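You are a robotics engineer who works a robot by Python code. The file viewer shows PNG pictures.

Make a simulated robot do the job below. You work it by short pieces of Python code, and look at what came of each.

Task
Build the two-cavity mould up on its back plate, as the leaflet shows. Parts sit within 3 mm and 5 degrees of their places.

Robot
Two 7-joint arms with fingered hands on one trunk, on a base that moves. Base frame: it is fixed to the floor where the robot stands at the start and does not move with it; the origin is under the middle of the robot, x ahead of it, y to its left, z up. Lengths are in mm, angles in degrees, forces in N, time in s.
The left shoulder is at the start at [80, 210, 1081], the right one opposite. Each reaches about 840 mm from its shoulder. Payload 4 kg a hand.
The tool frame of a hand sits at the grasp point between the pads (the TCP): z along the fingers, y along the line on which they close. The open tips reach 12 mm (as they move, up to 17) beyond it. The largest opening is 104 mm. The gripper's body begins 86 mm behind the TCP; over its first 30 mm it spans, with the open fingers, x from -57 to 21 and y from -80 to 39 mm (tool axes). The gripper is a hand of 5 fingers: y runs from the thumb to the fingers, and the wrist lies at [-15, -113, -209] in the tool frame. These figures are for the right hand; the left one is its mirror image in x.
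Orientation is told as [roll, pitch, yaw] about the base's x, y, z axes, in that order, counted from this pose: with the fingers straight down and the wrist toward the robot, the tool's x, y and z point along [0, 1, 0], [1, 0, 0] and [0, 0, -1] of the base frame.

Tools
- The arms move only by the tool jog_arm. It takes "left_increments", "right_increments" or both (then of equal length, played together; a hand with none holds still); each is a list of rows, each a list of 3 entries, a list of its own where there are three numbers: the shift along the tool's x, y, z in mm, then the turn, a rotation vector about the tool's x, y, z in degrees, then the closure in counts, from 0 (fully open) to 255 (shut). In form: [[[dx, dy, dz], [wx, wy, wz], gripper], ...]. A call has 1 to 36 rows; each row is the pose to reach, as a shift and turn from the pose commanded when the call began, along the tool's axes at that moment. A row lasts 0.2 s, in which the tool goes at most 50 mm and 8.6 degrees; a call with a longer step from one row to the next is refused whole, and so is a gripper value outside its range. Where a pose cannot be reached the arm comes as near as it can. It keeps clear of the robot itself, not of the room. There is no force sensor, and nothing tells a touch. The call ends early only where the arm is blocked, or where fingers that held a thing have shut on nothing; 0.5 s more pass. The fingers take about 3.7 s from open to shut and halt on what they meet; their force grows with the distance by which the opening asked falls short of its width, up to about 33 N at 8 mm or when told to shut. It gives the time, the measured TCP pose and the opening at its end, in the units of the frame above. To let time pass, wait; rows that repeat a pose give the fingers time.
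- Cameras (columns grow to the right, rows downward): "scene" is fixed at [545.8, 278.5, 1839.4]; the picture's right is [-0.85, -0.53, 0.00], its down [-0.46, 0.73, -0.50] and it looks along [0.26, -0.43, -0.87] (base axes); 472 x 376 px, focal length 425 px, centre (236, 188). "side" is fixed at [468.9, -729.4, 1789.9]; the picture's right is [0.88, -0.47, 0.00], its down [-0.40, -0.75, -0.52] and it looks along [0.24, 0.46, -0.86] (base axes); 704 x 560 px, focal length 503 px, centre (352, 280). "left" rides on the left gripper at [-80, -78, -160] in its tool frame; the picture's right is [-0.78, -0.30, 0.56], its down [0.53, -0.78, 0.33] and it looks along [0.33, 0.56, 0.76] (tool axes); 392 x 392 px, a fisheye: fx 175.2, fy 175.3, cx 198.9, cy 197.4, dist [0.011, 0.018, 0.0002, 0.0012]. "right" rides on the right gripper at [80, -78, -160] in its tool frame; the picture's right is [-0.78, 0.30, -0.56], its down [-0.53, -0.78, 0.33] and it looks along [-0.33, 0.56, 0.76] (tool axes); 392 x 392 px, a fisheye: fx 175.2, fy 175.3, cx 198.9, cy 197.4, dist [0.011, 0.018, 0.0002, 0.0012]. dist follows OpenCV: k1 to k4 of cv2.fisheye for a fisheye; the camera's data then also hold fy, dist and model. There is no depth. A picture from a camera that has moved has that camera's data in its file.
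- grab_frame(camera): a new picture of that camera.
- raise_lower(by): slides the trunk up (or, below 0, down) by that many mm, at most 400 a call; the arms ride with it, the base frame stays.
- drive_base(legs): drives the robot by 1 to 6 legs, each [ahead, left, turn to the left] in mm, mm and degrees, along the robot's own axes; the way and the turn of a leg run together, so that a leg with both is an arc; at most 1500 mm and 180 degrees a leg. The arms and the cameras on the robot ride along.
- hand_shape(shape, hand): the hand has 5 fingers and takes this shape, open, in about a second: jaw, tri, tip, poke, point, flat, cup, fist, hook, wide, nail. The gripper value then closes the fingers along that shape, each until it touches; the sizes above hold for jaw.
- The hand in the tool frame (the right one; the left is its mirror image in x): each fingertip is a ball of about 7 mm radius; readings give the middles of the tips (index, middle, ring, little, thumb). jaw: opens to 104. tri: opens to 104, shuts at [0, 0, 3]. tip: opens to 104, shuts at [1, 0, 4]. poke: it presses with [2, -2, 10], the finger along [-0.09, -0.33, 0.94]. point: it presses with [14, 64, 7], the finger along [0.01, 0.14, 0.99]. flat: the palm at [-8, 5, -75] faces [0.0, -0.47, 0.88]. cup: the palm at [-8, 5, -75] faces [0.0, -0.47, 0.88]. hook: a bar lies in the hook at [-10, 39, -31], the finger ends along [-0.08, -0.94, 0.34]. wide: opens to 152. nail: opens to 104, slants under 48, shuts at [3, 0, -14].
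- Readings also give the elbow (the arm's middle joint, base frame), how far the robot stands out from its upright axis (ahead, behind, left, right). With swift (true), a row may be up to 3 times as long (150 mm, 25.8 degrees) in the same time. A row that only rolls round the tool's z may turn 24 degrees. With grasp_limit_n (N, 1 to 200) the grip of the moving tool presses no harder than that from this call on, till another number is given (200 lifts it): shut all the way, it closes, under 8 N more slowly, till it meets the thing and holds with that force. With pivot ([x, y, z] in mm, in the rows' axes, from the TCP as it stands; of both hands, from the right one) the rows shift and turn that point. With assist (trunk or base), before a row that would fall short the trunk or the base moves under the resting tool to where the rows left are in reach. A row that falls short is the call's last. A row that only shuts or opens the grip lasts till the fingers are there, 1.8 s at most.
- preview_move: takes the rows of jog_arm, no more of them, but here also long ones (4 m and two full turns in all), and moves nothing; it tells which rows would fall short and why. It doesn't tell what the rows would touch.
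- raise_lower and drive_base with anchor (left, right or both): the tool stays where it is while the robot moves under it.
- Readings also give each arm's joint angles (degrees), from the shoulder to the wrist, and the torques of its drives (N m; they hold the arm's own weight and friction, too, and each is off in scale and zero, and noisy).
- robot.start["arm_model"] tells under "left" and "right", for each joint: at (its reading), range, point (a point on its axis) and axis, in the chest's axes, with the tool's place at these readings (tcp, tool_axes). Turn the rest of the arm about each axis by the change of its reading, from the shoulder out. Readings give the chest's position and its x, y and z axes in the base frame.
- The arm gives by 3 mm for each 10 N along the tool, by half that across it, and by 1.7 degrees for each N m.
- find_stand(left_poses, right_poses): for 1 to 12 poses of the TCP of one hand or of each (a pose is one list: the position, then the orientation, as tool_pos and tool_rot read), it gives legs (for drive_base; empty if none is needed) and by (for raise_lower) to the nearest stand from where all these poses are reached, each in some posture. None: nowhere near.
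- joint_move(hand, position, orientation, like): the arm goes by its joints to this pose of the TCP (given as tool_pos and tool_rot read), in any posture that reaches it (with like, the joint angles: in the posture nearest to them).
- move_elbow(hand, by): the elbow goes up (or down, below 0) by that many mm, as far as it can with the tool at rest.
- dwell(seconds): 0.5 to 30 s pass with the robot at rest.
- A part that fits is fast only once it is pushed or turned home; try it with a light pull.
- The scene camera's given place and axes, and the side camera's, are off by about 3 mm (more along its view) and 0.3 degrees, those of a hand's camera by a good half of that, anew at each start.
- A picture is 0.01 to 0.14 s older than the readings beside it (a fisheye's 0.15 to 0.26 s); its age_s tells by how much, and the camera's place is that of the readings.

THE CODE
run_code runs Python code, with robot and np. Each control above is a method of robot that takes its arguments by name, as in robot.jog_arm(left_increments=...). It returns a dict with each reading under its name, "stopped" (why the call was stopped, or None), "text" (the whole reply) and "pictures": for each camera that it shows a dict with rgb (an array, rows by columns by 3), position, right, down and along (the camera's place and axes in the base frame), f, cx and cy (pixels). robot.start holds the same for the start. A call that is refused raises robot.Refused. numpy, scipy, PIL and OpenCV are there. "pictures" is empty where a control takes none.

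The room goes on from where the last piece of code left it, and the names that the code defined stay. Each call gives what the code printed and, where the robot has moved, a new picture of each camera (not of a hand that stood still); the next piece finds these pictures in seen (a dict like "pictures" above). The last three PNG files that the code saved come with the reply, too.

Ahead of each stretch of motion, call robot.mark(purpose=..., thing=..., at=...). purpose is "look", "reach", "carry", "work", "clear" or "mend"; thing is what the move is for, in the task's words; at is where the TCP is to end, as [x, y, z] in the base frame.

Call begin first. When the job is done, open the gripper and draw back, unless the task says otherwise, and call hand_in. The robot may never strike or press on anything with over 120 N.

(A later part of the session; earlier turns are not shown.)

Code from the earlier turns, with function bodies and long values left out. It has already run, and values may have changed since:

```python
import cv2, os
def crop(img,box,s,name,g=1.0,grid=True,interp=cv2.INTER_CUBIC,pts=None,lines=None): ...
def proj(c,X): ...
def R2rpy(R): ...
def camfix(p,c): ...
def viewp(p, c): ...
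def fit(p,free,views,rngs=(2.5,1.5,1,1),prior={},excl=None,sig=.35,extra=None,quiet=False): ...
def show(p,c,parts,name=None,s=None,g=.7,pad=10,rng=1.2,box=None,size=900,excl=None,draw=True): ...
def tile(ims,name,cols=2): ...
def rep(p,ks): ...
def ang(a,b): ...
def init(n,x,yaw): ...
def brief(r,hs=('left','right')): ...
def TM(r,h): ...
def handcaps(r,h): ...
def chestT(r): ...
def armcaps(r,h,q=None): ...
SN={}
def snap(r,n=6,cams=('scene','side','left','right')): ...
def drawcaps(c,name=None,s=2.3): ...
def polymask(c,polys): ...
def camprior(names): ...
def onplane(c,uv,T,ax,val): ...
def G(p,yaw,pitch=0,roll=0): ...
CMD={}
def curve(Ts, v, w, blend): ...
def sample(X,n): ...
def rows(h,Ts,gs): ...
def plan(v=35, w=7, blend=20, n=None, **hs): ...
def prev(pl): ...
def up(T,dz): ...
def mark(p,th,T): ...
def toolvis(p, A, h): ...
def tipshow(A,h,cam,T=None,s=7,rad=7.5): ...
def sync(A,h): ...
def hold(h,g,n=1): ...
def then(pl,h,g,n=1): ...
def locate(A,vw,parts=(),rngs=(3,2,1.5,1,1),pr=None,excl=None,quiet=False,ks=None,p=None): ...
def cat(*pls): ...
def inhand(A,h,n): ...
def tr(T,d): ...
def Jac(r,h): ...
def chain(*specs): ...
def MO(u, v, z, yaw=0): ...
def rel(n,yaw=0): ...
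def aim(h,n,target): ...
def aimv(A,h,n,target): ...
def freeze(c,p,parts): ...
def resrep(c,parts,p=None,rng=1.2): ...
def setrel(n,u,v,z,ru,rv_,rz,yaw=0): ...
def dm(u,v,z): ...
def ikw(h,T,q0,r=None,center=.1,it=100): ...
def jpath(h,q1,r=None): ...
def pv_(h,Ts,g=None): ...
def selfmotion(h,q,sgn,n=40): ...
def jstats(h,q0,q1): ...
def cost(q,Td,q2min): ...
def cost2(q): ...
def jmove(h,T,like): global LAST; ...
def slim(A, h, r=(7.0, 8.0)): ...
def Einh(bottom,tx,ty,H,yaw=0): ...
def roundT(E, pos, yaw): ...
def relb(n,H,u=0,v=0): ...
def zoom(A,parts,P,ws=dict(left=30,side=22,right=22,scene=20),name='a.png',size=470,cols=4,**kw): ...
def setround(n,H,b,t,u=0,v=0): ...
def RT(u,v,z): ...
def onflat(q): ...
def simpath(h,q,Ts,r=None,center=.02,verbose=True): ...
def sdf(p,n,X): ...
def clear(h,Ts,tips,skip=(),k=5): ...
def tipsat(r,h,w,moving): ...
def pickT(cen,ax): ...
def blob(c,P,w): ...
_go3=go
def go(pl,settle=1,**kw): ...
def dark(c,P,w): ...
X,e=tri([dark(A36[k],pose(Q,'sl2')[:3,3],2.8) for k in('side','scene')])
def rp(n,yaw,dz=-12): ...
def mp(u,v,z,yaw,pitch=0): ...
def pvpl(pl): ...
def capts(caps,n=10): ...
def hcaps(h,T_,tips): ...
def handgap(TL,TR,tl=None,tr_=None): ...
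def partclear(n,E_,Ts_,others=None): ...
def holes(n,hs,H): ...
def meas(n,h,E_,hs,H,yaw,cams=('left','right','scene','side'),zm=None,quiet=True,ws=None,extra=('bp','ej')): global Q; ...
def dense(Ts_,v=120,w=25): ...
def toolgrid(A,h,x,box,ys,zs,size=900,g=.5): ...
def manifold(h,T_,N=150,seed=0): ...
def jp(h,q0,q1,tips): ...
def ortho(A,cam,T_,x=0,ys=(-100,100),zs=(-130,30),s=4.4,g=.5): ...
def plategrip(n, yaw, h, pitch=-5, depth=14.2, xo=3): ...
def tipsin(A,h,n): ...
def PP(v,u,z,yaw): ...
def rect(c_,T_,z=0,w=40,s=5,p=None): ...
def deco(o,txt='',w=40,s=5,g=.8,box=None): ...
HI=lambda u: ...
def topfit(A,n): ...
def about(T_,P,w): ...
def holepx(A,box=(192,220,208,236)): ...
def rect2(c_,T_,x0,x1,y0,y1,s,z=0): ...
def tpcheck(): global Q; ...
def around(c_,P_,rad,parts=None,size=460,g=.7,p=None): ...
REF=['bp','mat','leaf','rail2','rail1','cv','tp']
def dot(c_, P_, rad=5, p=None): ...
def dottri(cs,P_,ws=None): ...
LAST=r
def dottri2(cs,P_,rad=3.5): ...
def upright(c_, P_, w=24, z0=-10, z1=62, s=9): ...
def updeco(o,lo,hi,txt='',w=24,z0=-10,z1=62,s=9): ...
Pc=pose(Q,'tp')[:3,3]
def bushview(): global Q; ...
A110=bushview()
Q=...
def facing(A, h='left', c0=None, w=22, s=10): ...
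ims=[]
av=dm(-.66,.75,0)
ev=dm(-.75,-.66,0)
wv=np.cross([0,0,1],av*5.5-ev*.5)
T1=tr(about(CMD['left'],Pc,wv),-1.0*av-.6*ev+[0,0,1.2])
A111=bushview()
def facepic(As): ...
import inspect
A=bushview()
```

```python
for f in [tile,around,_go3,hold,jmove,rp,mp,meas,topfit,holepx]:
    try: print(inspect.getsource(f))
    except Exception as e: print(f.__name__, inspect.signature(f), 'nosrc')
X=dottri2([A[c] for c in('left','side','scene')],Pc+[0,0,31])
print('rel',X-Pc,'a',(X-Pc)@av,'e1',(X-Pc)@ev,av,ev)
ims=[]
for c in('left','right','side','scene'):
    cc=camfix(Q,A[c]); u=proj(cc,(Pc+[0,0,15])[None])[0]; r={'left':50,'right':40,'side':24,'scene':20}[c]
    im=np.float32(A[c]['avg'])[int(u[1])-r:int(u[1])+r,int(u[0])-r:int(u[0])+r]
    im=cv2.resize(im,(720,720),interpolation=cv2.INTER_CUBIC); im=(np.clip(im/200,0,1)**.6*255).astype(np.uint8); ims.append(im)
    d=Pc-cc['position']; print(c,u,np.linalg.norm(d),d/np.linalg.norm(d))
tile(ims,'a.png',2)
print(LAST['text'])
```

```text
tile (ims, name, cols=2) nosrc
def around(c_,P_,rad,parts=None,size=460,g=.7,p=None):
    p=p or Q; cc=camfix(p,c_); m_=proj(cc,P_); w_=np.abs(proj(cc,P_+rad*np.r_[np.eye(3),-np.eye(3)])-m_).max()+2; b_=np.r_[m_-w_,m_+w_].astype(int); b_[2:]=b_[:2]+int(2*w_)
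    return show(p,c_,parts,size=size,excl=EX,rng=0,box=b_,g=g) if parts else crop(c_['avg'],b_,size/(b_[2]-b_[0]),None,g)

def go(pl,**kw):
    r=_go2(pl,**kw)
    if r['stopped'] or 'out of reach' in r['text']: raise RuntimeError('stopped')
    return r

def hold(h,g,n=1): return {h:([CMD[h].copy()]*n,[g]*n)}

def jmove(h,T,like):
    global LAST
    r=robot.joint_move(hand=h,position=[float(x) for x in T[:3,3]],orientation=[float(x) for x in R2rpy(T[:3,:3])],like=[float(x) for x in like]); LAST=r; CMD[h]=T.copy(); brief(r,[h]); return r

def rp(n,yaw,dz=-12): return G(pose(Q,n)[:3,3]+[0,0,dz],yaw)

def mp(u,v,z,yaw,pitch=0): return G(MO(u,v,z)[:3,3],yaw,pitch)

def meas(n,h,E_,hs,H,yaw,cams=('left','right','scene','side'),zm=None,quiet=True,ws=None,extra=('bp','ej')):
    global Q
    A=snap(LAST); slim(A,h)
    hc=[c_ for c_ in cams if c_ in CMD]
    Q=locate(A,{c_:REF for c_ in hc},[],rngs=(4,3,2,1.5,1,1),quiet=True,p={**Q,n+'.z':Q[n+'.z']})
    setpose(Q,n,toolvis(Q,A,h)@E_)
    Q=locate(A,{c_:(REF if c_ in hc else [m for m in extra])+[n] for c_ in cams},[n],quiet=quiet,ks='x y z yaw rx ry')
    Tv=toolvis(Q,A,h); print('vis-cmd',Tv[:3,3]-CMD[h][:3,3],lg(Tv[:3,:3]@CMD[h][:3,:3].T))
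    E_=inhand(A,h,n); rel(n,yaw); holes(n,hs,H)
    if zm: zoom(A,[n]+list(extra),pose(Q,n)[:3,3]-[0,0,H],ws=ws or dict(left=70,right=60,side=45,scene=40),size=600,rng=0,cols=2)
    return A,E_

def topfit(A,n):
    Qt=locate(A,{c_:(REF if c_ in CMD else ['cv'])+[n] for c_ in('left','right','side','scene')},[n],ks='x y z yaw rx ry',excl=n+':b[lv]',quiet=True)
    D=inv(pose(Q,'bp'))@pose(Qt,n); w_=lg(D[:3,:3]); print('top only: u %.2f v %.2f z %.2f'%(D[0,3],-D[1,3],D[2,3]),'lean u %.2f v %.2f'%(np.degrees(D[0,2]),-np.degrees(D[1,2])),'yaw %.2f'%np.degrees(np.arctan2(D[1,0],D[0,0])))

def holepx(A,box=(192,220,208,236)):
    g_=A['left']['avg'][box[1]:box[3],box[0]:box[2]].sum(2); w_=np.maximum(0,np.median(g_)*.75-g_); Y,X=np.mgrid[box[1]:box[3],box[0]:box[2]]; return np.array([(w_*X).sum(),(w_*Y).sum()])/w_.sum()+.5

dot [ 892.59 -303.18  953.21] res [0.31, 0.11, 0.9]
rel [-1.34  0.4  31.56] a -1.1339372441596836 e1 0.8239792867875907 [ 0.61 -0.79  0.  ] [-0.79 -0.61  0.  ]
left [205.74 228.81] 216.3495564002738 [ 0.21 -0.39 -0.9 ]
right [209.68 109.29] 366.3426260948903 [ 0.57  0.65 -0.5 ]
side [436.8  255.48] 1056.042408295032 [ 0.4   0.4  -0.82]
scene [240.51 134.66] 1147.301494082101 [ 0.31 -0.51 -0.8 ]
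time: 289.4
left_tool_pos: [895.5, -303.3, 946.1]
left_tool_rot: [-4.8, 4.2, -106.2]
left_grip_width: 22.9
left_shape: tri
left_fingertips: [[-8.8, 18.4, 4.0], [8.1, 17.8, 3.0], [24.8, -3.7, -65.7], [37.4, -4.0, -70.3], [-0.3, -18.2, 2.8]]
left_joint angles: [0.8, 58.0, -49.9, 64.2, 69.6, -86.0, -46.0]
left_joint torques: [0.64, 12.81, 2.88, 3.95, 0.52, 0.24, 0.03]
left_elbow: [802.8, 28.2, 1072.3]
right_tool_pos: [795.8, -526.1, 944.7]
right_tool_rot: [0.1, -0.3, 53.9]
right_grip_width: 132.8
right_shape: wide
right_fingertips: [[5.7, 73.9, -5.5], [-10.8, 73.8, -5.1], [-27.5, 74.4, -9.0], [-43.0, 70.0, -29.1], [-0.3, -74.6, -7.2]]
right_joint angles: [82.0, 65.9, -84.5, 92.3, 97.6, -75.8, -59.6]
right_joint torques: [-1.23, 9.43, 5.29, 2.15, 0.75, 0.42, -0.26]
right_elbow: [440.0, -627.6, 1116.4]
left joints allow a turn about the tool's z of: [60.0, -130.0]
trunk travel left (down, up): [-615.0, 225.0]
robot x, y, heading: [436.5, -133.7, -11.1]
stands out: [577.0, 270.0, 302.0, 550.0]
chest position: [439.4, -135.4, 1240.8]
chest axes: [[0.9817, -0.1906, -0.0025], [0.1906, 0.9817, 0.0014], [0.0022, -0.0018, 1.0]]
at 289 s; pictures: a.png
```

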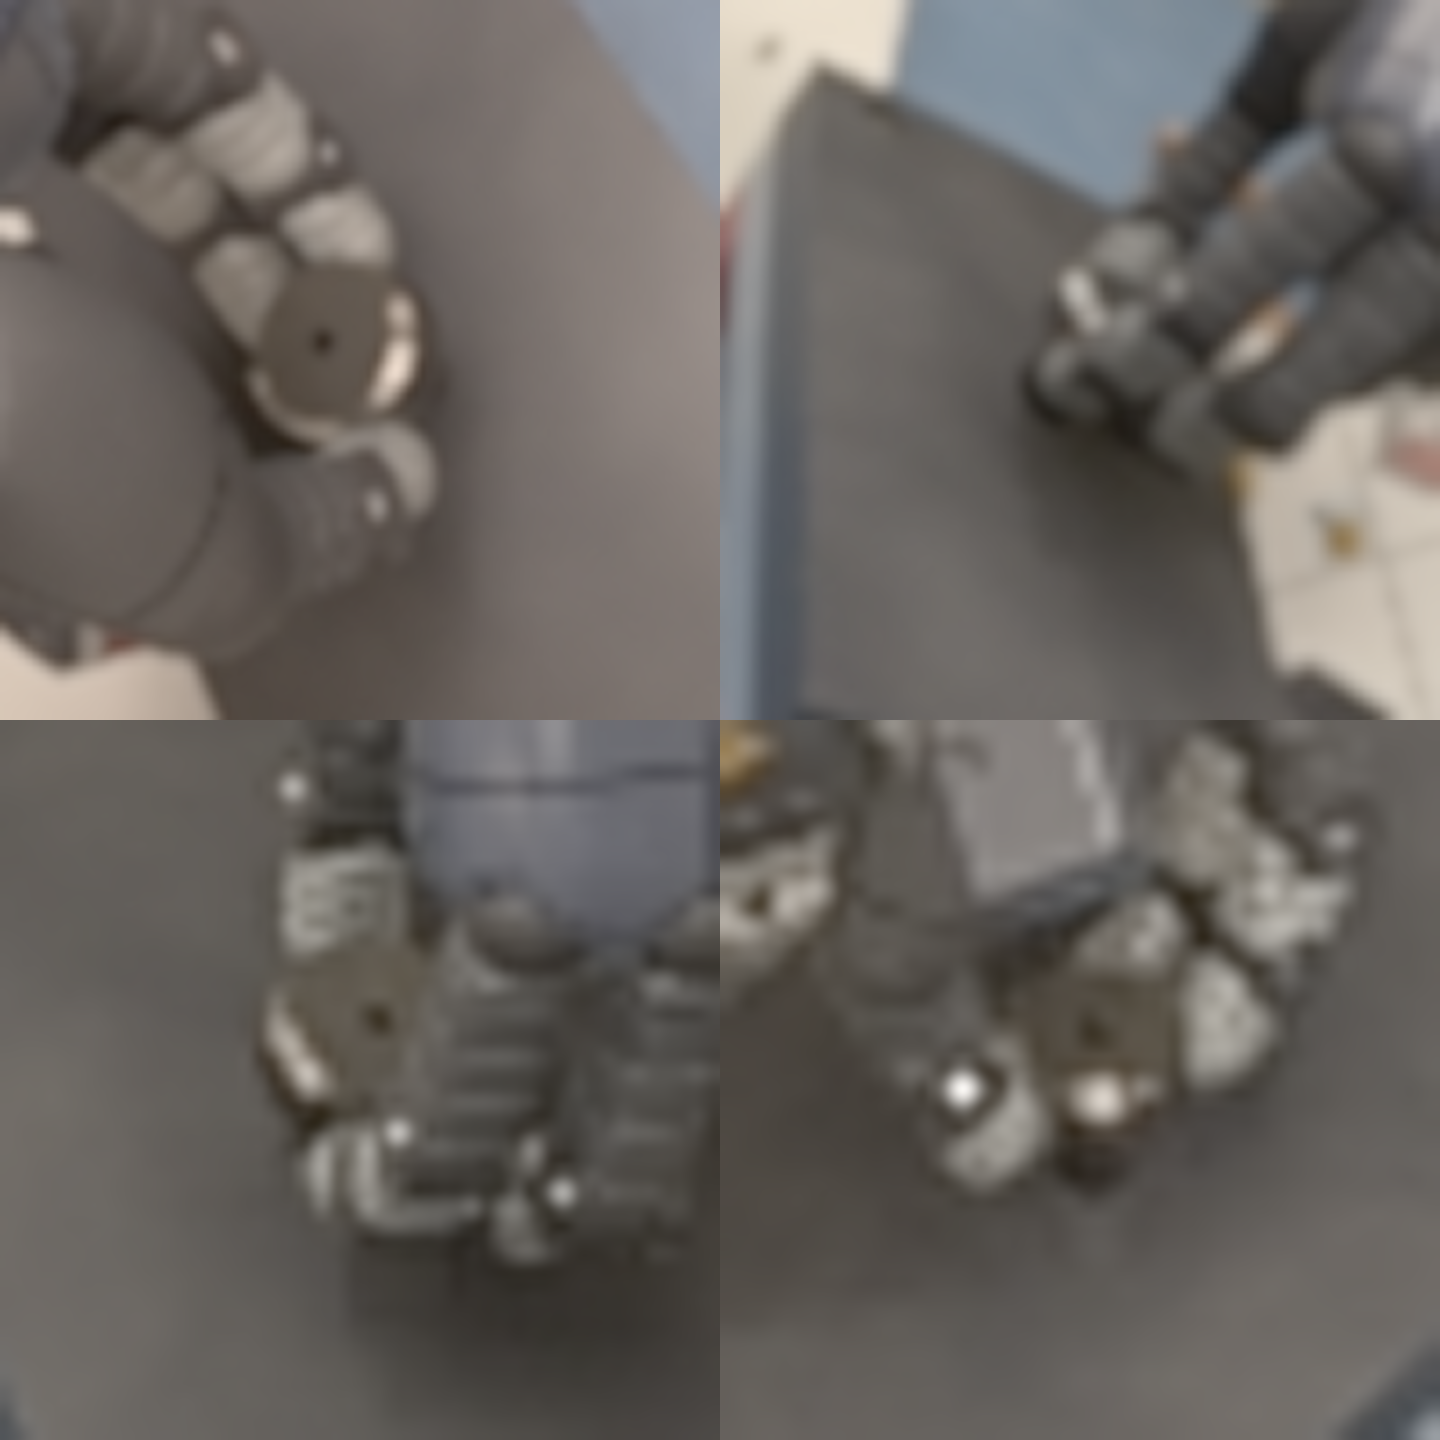

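```python
print(len(SN),[(k,SN[k]['r']['time'],SN[k]['r']['left_tool_pos'],SN[k]['r']['left_tool_rot'],SN[k]['r']['right_tool_pos']) for k in range(len(SN)-9,len(SN)+1)])
ims=[]
ks=list(range(len(SN)-8,len(SN)+1)); ks.remove(len(SN)-1)
for k in ks:
    try:
        o,e=upright(SN[k]['right'],Pc); ims.append(updeco(o,5,110,'R%d'%k))
    except Exception as ex: print(k,ex)
tile(ims,'a.png',4)
ims=[]
for k in ks:
    try:
        o,e=upright(SN[k]['scene'],Pc); ims.append(updeco(o,5,110,'S%d'%k))
    except Exception as ex: print(k,ex)
tile(ims,'b.png',4)
```

```text
115 [(106, 276.4, [803.3, -63.7, 863.3], [-0.1, 1.5, -107.9], [795.0, -525.4, 944.1]), (107, 278.2, [804.0, -64.4, 865.2], [-0.1, 1.4, -108.0], [795.5, -526.1, 944.7]), (108, 279.7, [804.1, -63.2, 870.2], [-0.1, 1.5, -107.9], [795.9, -525.9, 944.7]), (109, 281.2, [802.6, -64.5, 894.5], [-0.1, 1.5, -107.9], [795.9, -525.8, 944.7]), (110, 284.9, [897.0, -302.9, 971.3], [-0.1, 1.7, -105.8], [795.9, -525.9, 944.7]), (111, 284.9, [897.0, -302.9, 971.3], [-0.1, 1.7, -105.8], [795.9, -525.9, 944.7]), (112, 286.4, [896.0, -303.7, 953.6], [-0.1, 1.6, -105.7], [795.9, -526.0, 944.6]), (113, 287.9, [896.9, -302.2, 946.8], [0.0, 1.5, -106.0], [795.6, -526.0, 944.6]), (114, 289.4, [895.5, -303.3, 946.1], [-4.8, 4.2, -106.2], [795.8, -526.1, 944.7]), (115, 289.4, [895.5, -303.3, 946.1], [-4.8, 4.2, -106.2], [795.8, -526.1, 944.7])]
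109 'right'
109 'scene'
at 289 s; pictures: a.png, b.png
```

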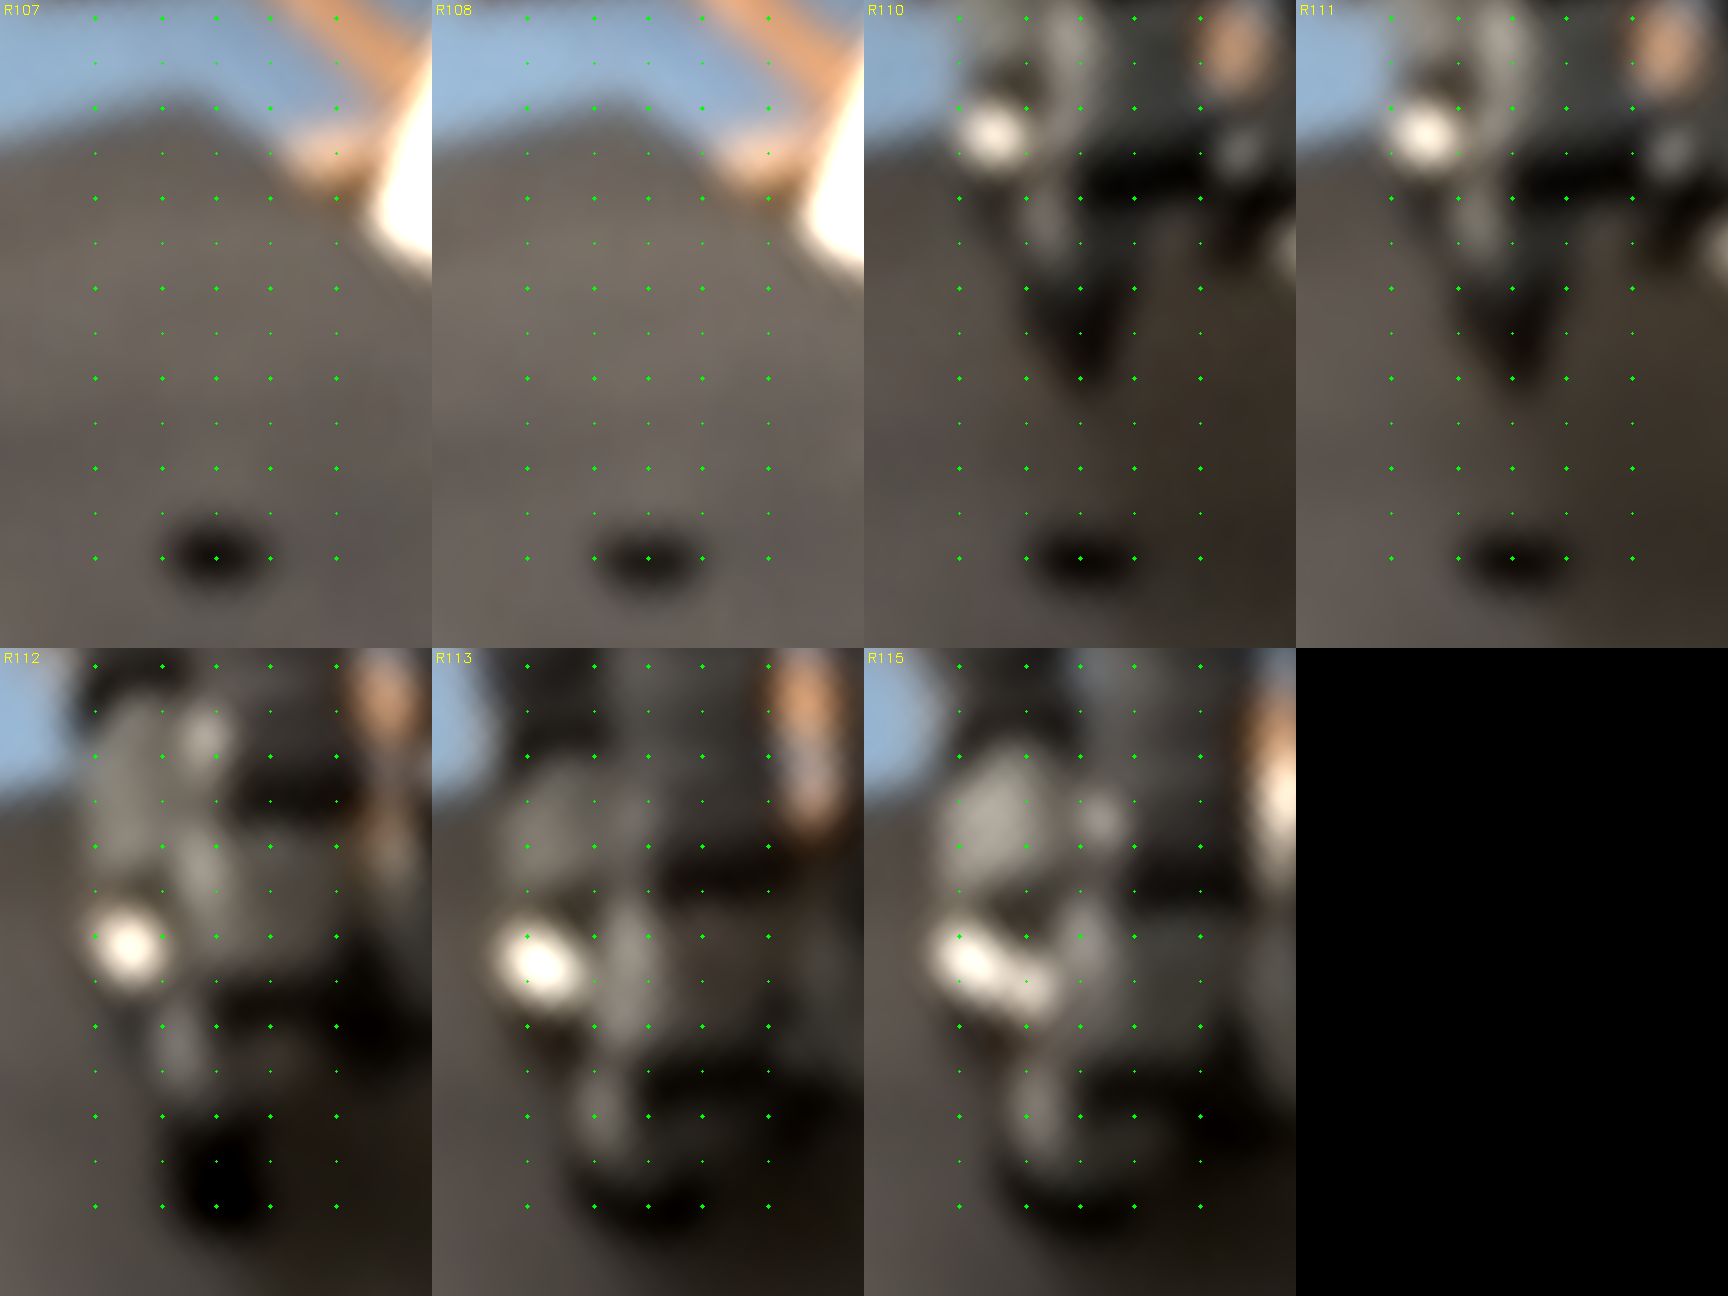

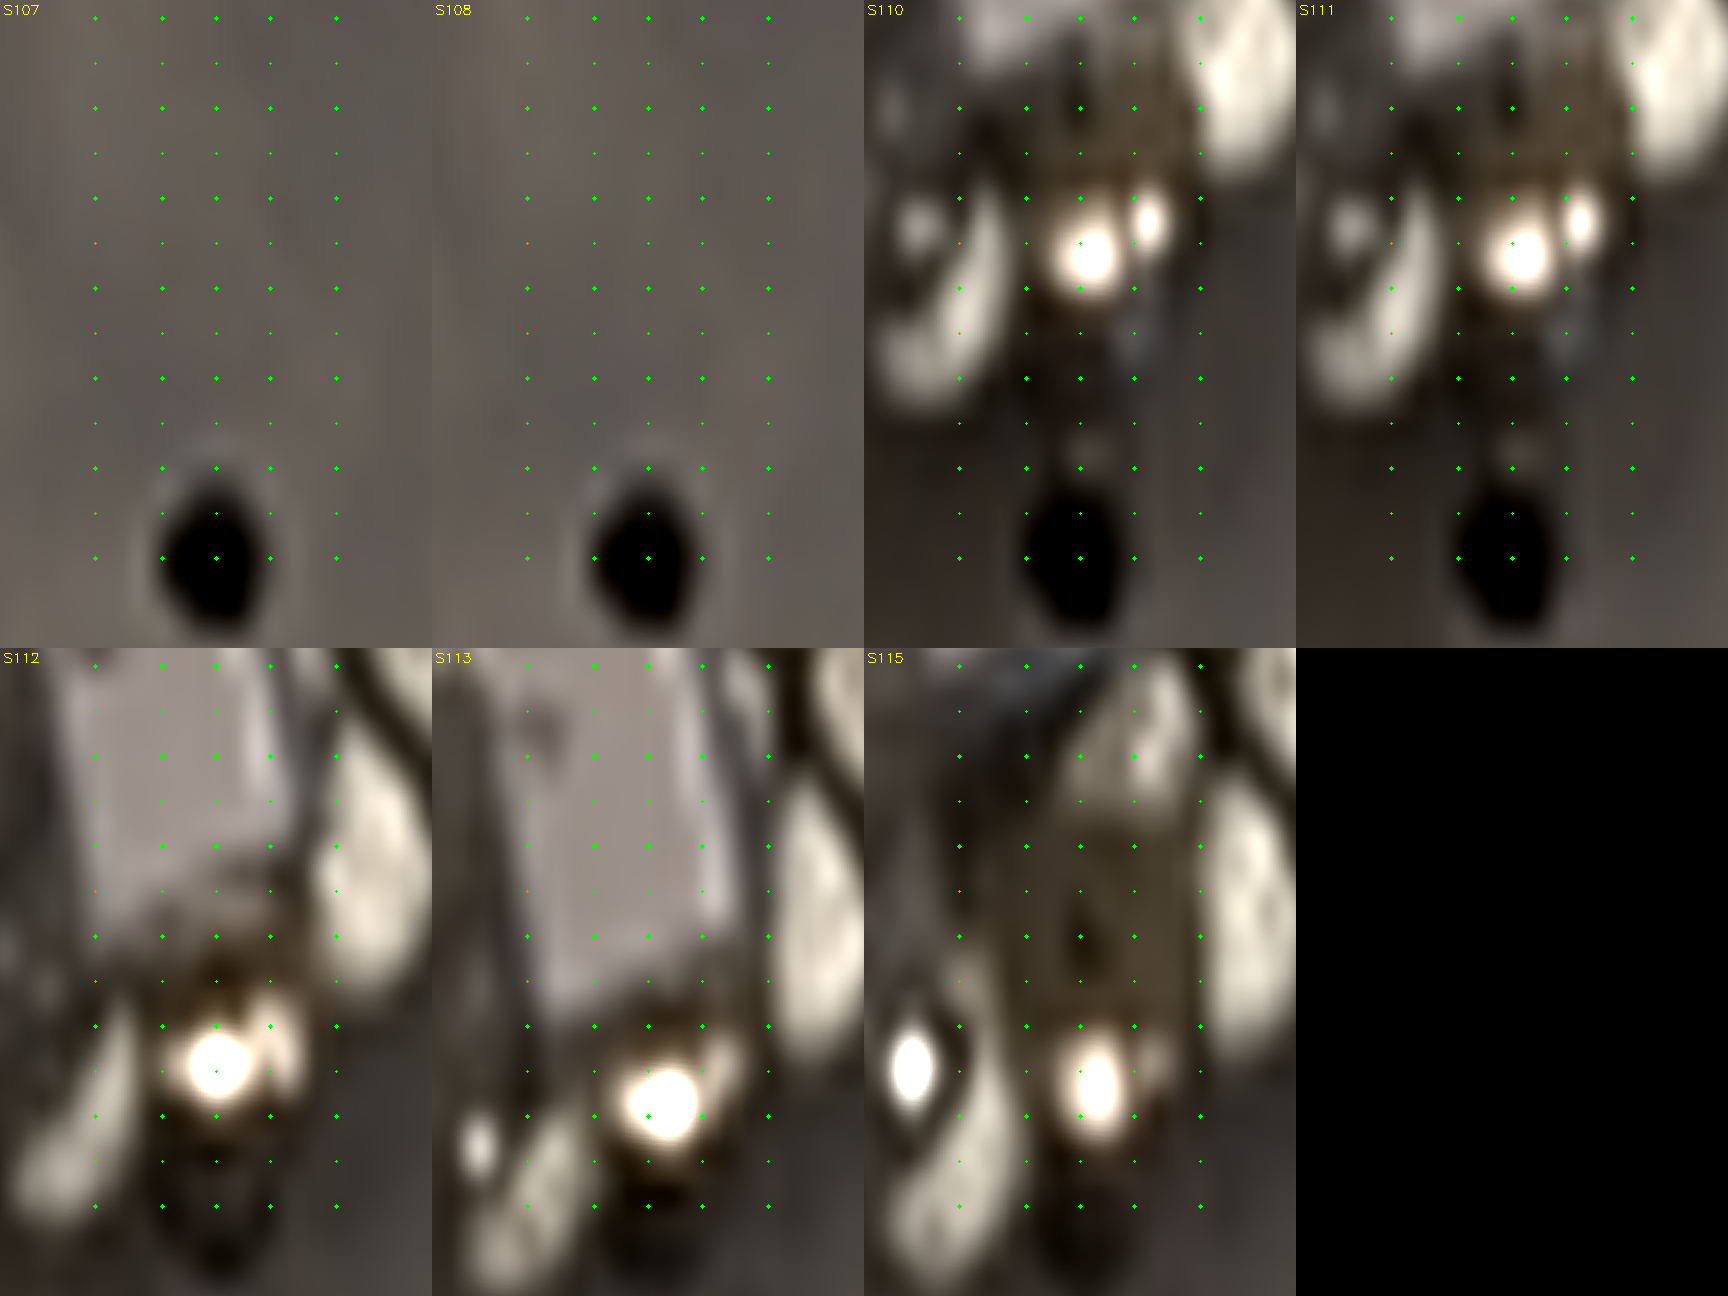

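```python
ims=[]
for k in (107,109,111,112,113,115):
    im=SN[k]['left']['avg']; o=crop(np.float32(im)*1.5,(176,204,226,254),12,None,.6); cv2.putText(o,str(k),(40,50),0,.7,(0,255,0),2); ims.append(o)
    r=SN[k]['r']; print(k,r['left_fingertips'],r['left_joint torques'],r['left_grip_width'],holepx(SN[k],(195,220,207,234)))
tile(ims,'a.png',3)
np.set_printoptions(linewidth=200)
for k in (107,111,112,113,115):
    cc=camfix(Q,SN[k]['scene']); print(k,proj(cc,Pc)); print(np.round(SN[k]['scene']['avg'][133:143,235:246].mean(2)).astype(int))
```

```text
107 [[-8.5, 19.0, 4.3], [10.0, 21.5, 3.3], [25.4, -6.4, -59.0], [35.8, -8.1, -66.6], [0.2, -18.2, 2.0]] [1.09, 5.56, 1.08, 4.13, 0.07, 0.23, -0.05] 24.8 [201.01 226.61]
109 [[-9.3, 18.9, 3.8], [9.2, 18.5, 3.9], [24.8, -3.7, -65.7], [37.4, -4.0, -70.3], [-1.2, -18.4, 3.2]] [0.55, 5.94, 0.86, 4.72, 0.84, 0.19, 0.12] 21.4 [201.64 226.48]
111 [[-9.3, 18.9, 3.8], [9.2, 18.5, 3.9], [24.8, -3.7, -65.7], [37.4, -4.0, -70.3], [-0.3, -18.2, 2.8]] [1.11, 13.32, 3.52, 4.28, 0.65, 0.7, 0.02] 22.0 [201.07 226.88]
112 [[-9.3, 18.9, 3.8], [9.2, 18.5, 3.9], [24.8, -3.7, -65.7], [37.4, -4.0, -70.3], [-0.3, -18.2, 2.8]] [0.69, 13.67, 3.75, 4.49, 0.72, 0.57, 0.04] 22.3 [201.08 226.85]
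113 [[-8.8, 18.4, 4.0], [8.1, 17.8, 3.0], [24.8, -3.7, -65.7], [37.4, -4.0, -70.3], [-0.3, -18.2, 2.8]] [0.51, 11.32, 2.36, 3.35, 0.42, 0.29, -0.03] 22.9 [199.23 225.73]
115 [[-8.8, 18.4, 4.0], [8.1, 17.8, 3.0], [24.8, -3.7, -65.7], [37.4, -4.0, -70.3], [-0.3, -18.2, 2.8]] [0.64, 12.81, 2.88, 3.95, 0.52, 0.24, 0.03] 22.9 [199.81 225.51]
107 [240.47 138.05]
[[41 40 40 40 41 41 41 42 43 44 44]
 [41 41 40 41 41 43 43 43 43 43 44]
 [42 41 41 42 44 45 45 46 44 44 43]
 [43 43 45 46 28 19 29 47 46 44 43]
 [44 45 47 20  3  2  5 31 47 45 42]
 [47 48 49 15  1  2  2 28 47 44 42]
 [47 48 50 44 20 10 14 43 47 45 43]
 [46 46 46 47 50 51 49 47 45 44 43]
 [45 44 44 45 46 46 46 45 45 44 44]
 [44 44 44 44 45 45 46 46 45 45 45]]
111 [240.47 138.05]
[[48 22 14 10 14 18 18 25 26 28 28]
 [18 14 17 14 13 16 18 23 29 29 29]
 [18 18 19 19 16 30 29 24 30 29 29]
 [20 20 21 17  7  9 14 24 31 30 30]
 [22 22 22  6  1  3  4 20 32 32 31]
 [23 23 25 10  1  2  2 22 33 35 34]
 [24 25 28 30 13  7 11 34 39 37 36]
 [27 26 29 35 40 42 40 38 38 37 37]
 [31 30 31 34 39 40 40 38 38 39 39]
 [32 32 32 35 37 38 40 38 39 40 40]]
112 [240.47 138.05]
[[ 26  56  28  29  40  71  56  95  78  33  25]
 [ 57  78  40  62 116 200 143  80  90  34  23]
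 [ 79  74  30  20  38  72  49  26  31  22  26]
 [ 69  51  23  14  14  15  20  22  19  24  26]
 [ 52  30  15  12  18  21  25  18  24  26  26]
 [ 20  19  20  11  15  16  17  14  27  27  26]
 [ 21  21  22  24  18  10  15  25  30  31  30]
 [ 24  23  23  29  32  33  31  29  30  31  32]
 [ 24  25  25  30  32  33  33  31  32  33  33]
 [ 28  30  30  31  33  33  34  31  33  34  35]]
113 [240.47 138.05]
[[ 23  39  36  31  27  24  23  27  38  30  28]
 [ 18  30  30  32  47  58  80  57  83  48  20]
 [ 19  37  45  40  88 163 220 109  54  25  19]
 [ 46  83  60  31  26  55  80  36  19  21  24]
 [ 78  71  56  33  12  11  14  20  19  22  27]
 [ 58  70  38  16  11  14  17  19  22  25  27]
 [ 54  40  23  19  12  12  13  19  28  29  31]
 [ 26  23  21  26  27  24  24  29  28  27  30]
 [ 24  25  23  27  30  31  31  31  29  29  32]
 [ 27  26  25  28  31  31  33  32  30  31  33]]
115 [240.47 138.05]
[[ 26  53  32  24  26  35  43  28  34  31  26]
 [ 24  73  42  32  49  95 121  56  64  39  19]
 [ 50  95  64  29  42 101 129  60  27  23  20]
 [ 87  86  66  31  14  32  44  25  19  23  23]
 [ 83  84  54  26  13  16  19  23  22  24  27]
 [ 81  62  30  15   9  13  15  18  25  27  27]
 [ 45  26  22  20  11  11  13  21  28  29  30]
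 [ 24  23  23  26  27  20  24  30  28  28  31]
 [ 26  26  26  27  30  33  34  31  29  31  32]
 [ 28  28  29  27  31  35  35  31  30  32  33]]
at 289 s; pictures: a.png
```

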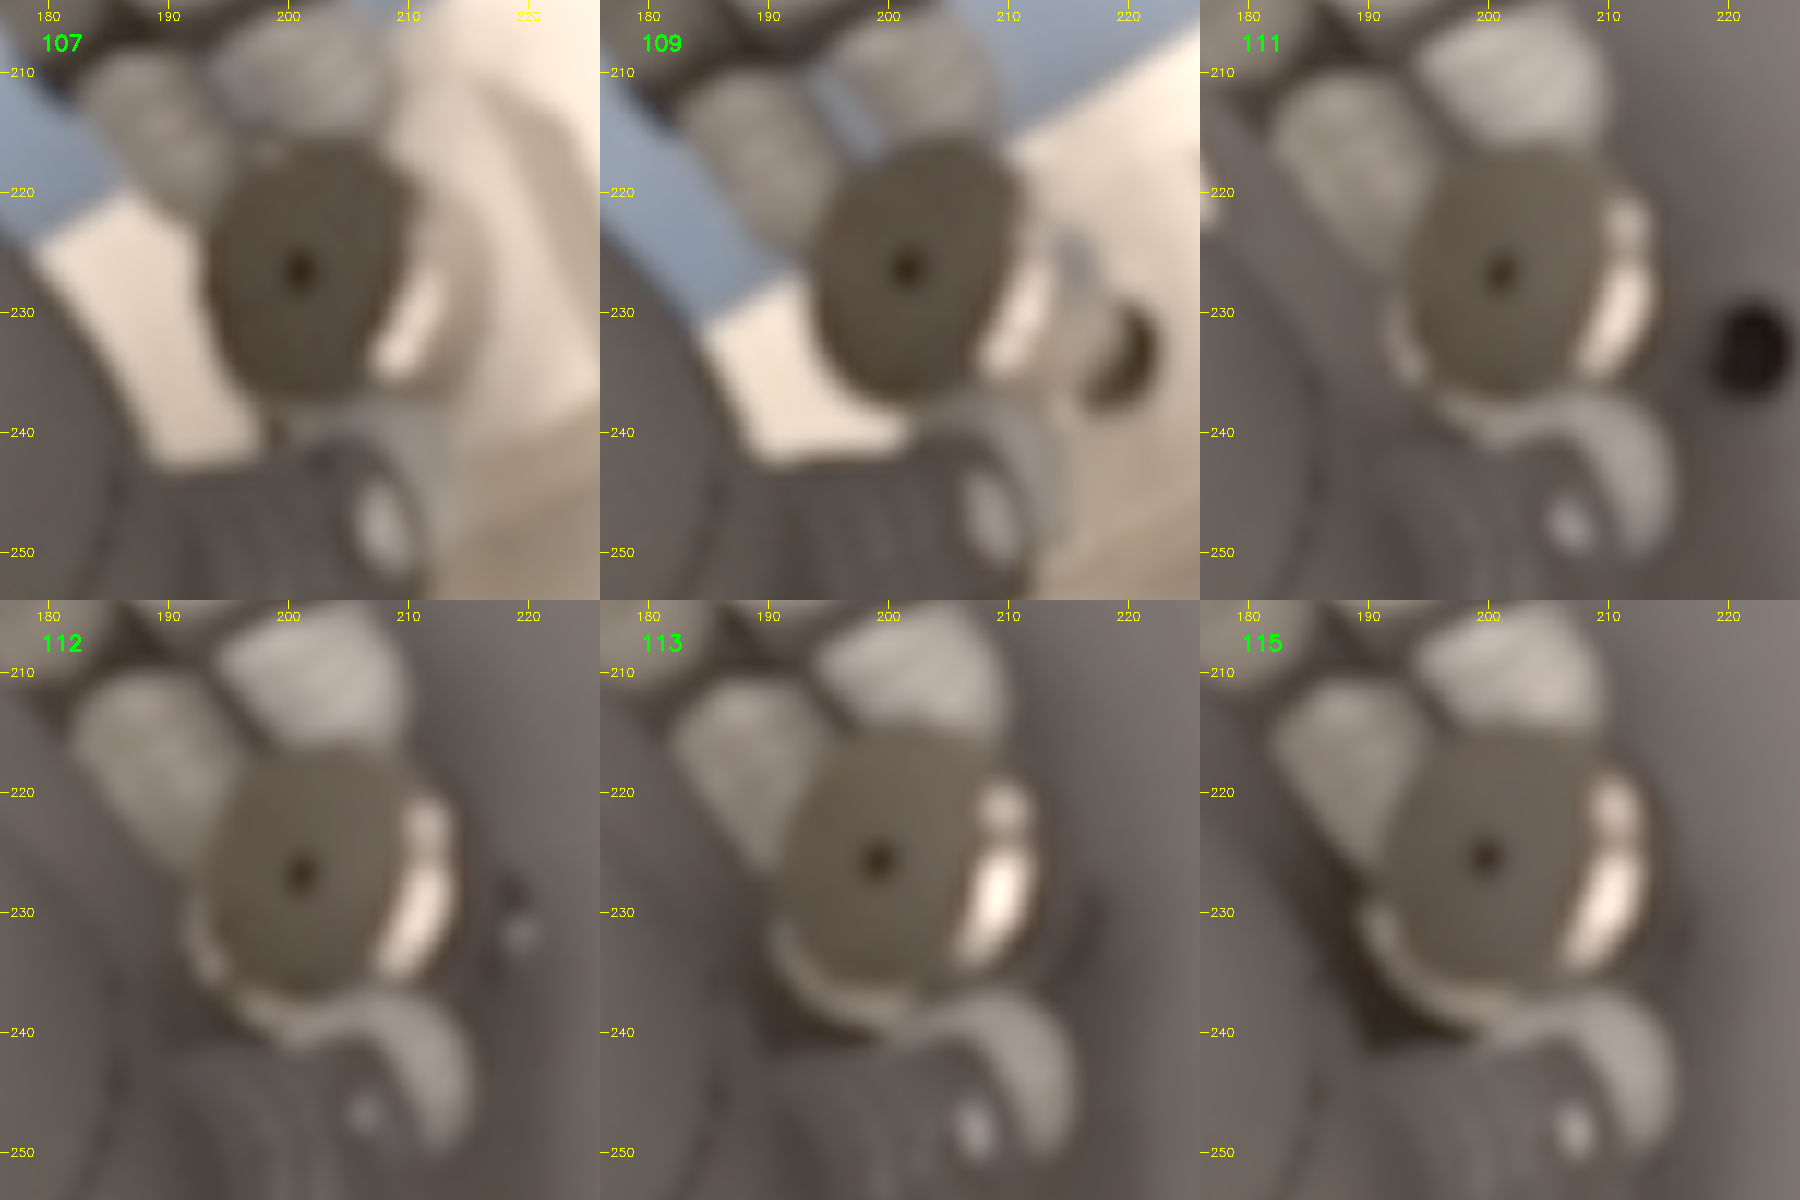

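```python
th=np.linspace(0,2*np.pi,60); circ=lambda P,r: P+r*np.c_[np.cos(th),np.sin(th),0*th]
ims=[];ims2=[]
for k in (108,109,111,112,113,115):
    im=SN[k]['left']['avg']; cc=camfix(Q,SN[k]['left'])
    lo,hi=((60,200) if k<110 else (10,70))
    L=[proj(cc,circ(Pc,6.3))] if k>109 else None
    o=crop((np.float32(im)-lo)/(hi-lo)*255,(200,214,230,244),20,None,1,lines=L); cv2.putText(o,str(k),(40,50),0,.7,(0,255,0),2); ims.append(o)
    if k>109: print(k,proj(cc,Pc),toolvis(Q,SN[k],'left')[:3,3]-Pc)
tile(ims,'a.png',3)
```

```text
111 [222.14 233.44] [ 1.04  0.57 50.09]
112 [215.67 230.62] [ 1.63  1.45 31.66]
113 [212.57 230.91] [ 0.29  0.77 24.71]
115 [211.09 230.78] [ 0.53  0.67 24.81]
at 289 s; pictures: a.png
```

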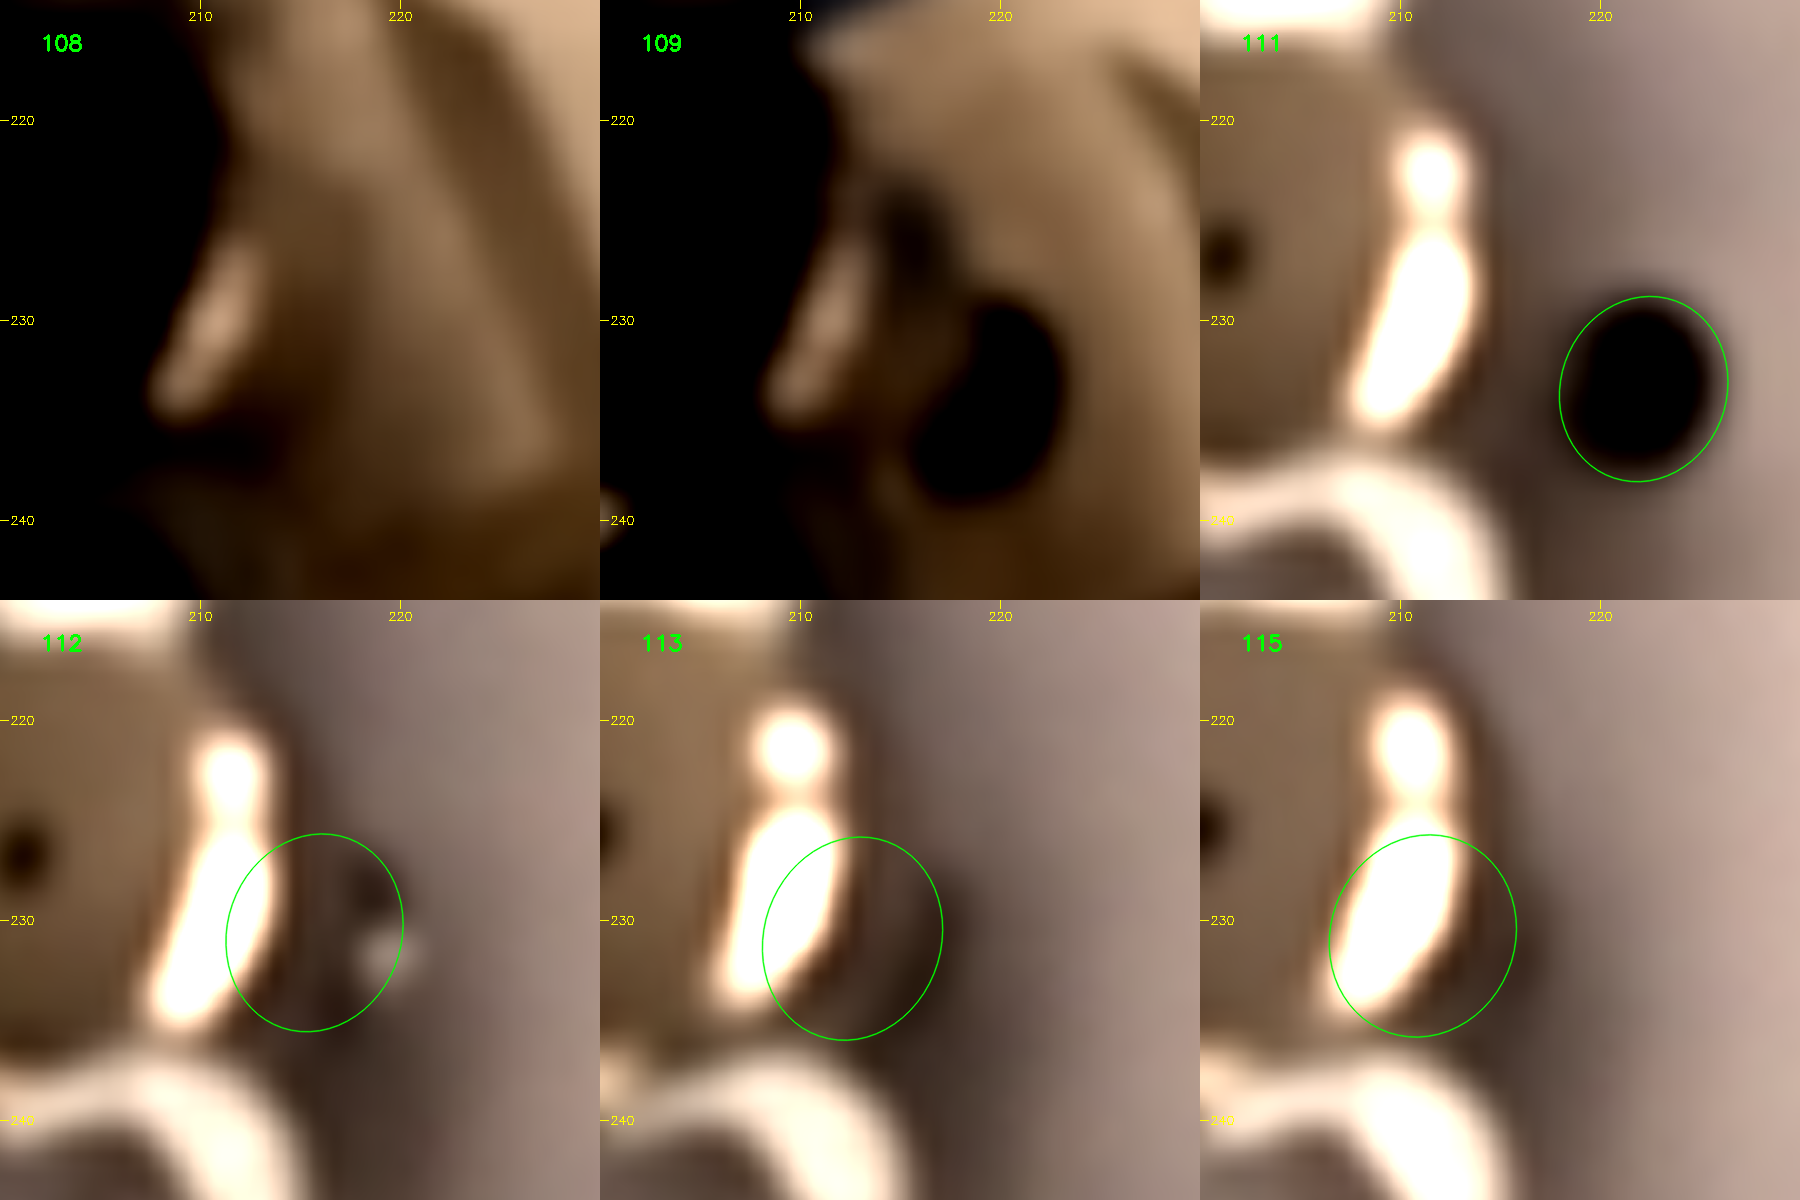

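```python
import linecache
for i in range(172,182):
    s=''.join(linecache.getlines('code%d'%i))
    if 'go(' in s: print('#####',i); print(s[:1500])
print(CMD['left'],R2rpy(CMD['left'][:3,:3]))
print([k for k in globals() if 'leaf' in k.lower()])
import os; print([f for f in os.listdir('.') if f.endswith('.png')])
```

```text
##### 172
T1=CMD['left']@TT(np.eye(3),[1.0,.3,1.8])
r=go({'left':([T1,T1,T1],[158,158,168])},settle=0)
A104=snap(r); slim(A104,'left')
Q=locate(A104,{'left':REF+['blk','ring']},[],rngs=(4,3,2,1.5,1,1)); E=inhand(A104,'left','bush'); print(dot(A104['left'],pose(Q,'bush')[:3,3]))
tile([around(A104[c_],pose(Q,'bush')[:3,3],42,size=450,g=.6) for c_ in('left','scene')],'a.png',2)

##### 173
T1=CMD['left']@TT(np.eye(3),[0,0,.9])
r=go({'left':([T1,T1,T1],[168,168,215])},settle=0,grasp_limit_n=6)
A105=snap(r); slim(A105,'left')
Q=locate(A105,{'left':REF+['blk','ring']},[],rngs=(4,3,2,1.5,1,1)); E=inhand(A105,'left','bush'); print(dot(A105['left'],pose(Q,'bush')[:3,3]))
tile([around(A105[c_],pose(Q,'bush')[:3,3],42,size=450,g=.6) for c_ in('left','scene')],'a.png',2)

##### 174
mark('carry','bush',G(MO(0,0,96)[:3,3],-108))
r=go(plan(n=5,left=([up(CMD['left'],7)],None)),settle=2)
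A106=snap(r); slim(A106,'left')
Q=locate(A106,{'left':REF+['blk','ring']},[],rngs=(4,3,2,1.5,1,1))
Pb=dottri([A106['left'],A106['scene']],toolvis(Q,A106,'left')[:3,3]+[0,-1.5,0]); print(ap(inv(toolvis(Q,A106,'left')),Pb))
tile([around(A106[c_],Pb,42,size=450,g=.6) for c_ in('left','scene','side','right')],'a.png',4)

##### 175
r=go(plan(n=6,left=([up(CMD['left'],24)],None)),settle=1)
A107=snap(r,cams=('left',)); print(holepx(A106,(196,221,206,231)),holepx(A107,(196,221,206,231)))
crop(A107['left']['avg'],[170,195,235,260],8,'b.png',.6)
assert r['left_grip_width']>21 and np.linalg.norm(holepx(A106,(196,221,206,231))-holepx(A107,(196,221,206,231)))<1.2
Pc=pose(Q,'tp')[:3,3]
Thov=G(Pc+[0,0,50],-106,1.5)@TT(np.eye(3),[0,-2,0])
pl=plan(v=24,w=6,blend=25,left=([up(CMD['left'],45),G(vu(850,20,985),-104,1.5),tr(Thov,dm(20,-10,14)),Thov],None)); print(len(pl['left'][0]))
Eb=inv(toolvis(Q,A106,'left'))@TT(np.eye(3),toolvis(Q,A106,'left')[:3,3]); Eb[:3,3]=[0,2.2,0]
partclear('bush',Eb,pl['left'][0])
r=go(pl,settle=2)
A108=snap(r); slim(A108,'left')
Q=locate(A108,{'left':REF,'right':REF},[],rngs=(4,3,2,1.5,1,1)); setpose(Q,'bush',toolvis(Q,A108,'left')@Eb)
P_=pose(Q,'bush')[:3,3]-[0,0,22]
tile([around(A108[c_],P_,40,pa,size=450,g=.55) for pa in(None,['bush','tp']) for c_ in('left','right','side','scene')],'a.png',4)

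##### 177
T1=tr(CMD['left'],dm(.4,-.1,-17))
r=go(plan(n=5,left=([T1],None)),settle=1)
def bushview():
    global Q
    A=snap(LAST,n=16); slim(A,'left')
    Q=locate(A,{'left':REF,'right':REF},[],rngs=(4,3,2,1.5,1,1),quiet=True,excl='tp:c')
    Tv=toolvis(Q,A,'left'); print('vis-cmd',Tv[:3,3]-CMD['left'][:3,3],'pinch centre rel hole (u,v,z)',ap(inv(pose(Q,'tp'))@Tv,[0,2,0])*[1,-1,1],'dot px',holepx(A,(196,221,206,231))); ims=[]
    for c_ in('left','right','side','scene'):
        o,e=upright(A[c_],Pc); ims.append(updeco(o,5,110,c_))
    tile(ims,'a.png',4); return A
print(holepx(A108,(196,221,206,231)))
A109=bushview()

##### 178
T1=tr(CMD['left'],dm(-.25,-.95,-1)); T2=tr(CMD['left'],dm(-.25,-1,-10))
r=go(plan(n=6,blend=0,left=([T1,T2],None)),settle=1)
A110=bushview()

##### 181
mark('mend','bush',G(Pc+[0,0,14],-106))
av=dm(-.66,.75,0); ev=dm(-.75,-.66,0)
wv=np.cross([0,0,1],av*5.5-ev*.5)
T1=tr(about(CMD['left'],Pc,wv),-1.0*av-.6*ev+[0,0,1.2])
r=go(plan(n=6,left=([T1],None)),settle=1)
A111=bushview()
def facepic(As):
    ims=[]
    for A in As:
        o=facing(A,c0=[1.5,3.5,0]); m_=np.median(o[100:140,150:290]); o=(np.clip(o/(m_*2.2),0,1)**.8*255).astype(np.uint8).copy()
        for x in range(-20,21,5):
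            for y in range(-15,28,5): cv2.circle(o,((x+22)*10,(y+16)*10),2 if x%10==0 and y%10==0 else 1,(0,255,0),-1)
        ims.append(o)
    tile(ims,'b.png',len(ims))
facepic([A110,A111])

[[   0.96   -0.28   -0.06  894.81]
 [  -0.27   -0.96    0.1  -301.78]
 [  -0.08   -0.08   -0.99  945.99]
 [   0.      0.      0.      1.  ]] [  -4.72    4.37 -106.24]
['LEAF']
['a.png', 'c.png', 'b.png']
at 289 s; pictures: none, as the robot has not moved
```

```python
Tstuck=CMD['left'].copy(); Astuck=A
T1=up(CMD['left'],59)
mark('mend','bush',T1)
r=go(plan(n=8,left=([T1],None)),settle=1)
def bushview2(z0=35,z1=107,hi=150):
    global Q
    A=snap(LAST,n=24); slim(A,'left')
    Q=locate(A,{'left':REF,'right':REF},[],rngs=(4,3,2,1.5,1,1),quiet=True,excl='tp:c')
    Tv=toolvis(Q,A,'left'); print('vis-cmd',Tv[:3,3]-CMD['left'][:3,3],'TCP rel hole',Tv[:3,3]-Pc,'dot px',holepx(A,(195,220,206,231))); ims=[]
    for c_ in('left','right','side','scene'):
        o,e=upright(A[c_],Pc,z0=z0,z1=z1); ims.append(updeco(o,5,hi,c_,z0=z0,z1=z1))
    tile(ims,'a.png',4); return A
B1=bushview2()
```

```text
t 291.3 stopped None base [436.5, -133.7, -11.1] chest [439.6, -135.4, 1240.8]
left [896.7, -303.8, 1005.7] [-4.8, 4.2, -106.2] w 22.9 tri 
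  tips [[-8.8, 18.4, 4.0], [8.9, 16.8, 3.9], [24.8, -3.7, -65.7], [37.4, -4.0, -70.3], [-0.3, -18.2, 2.8]] 
  q [-0.1, 63.7, -46.8, 65.9, 71.8, -91.8, -41.5] tau [0.75, 14.52, 3.6, 3.55, 0.76, 0.47, -0.01] elbow [815.4, 21.2, 1094.8]
   left meas-cmd [ 1.89 -2.02  0.71] [-0.14  0.12  0.05]
!! ["left joints allow a turn about the tool's z of: [60.0, -180.0]"]
vis-cmd [-0.79 -1.85 -1.12] TCP rel hole [ 0.09 -0.05 82.22] dot px [199.85 225.59]
at 291 s; pictures: scene, left, side, a.png
```

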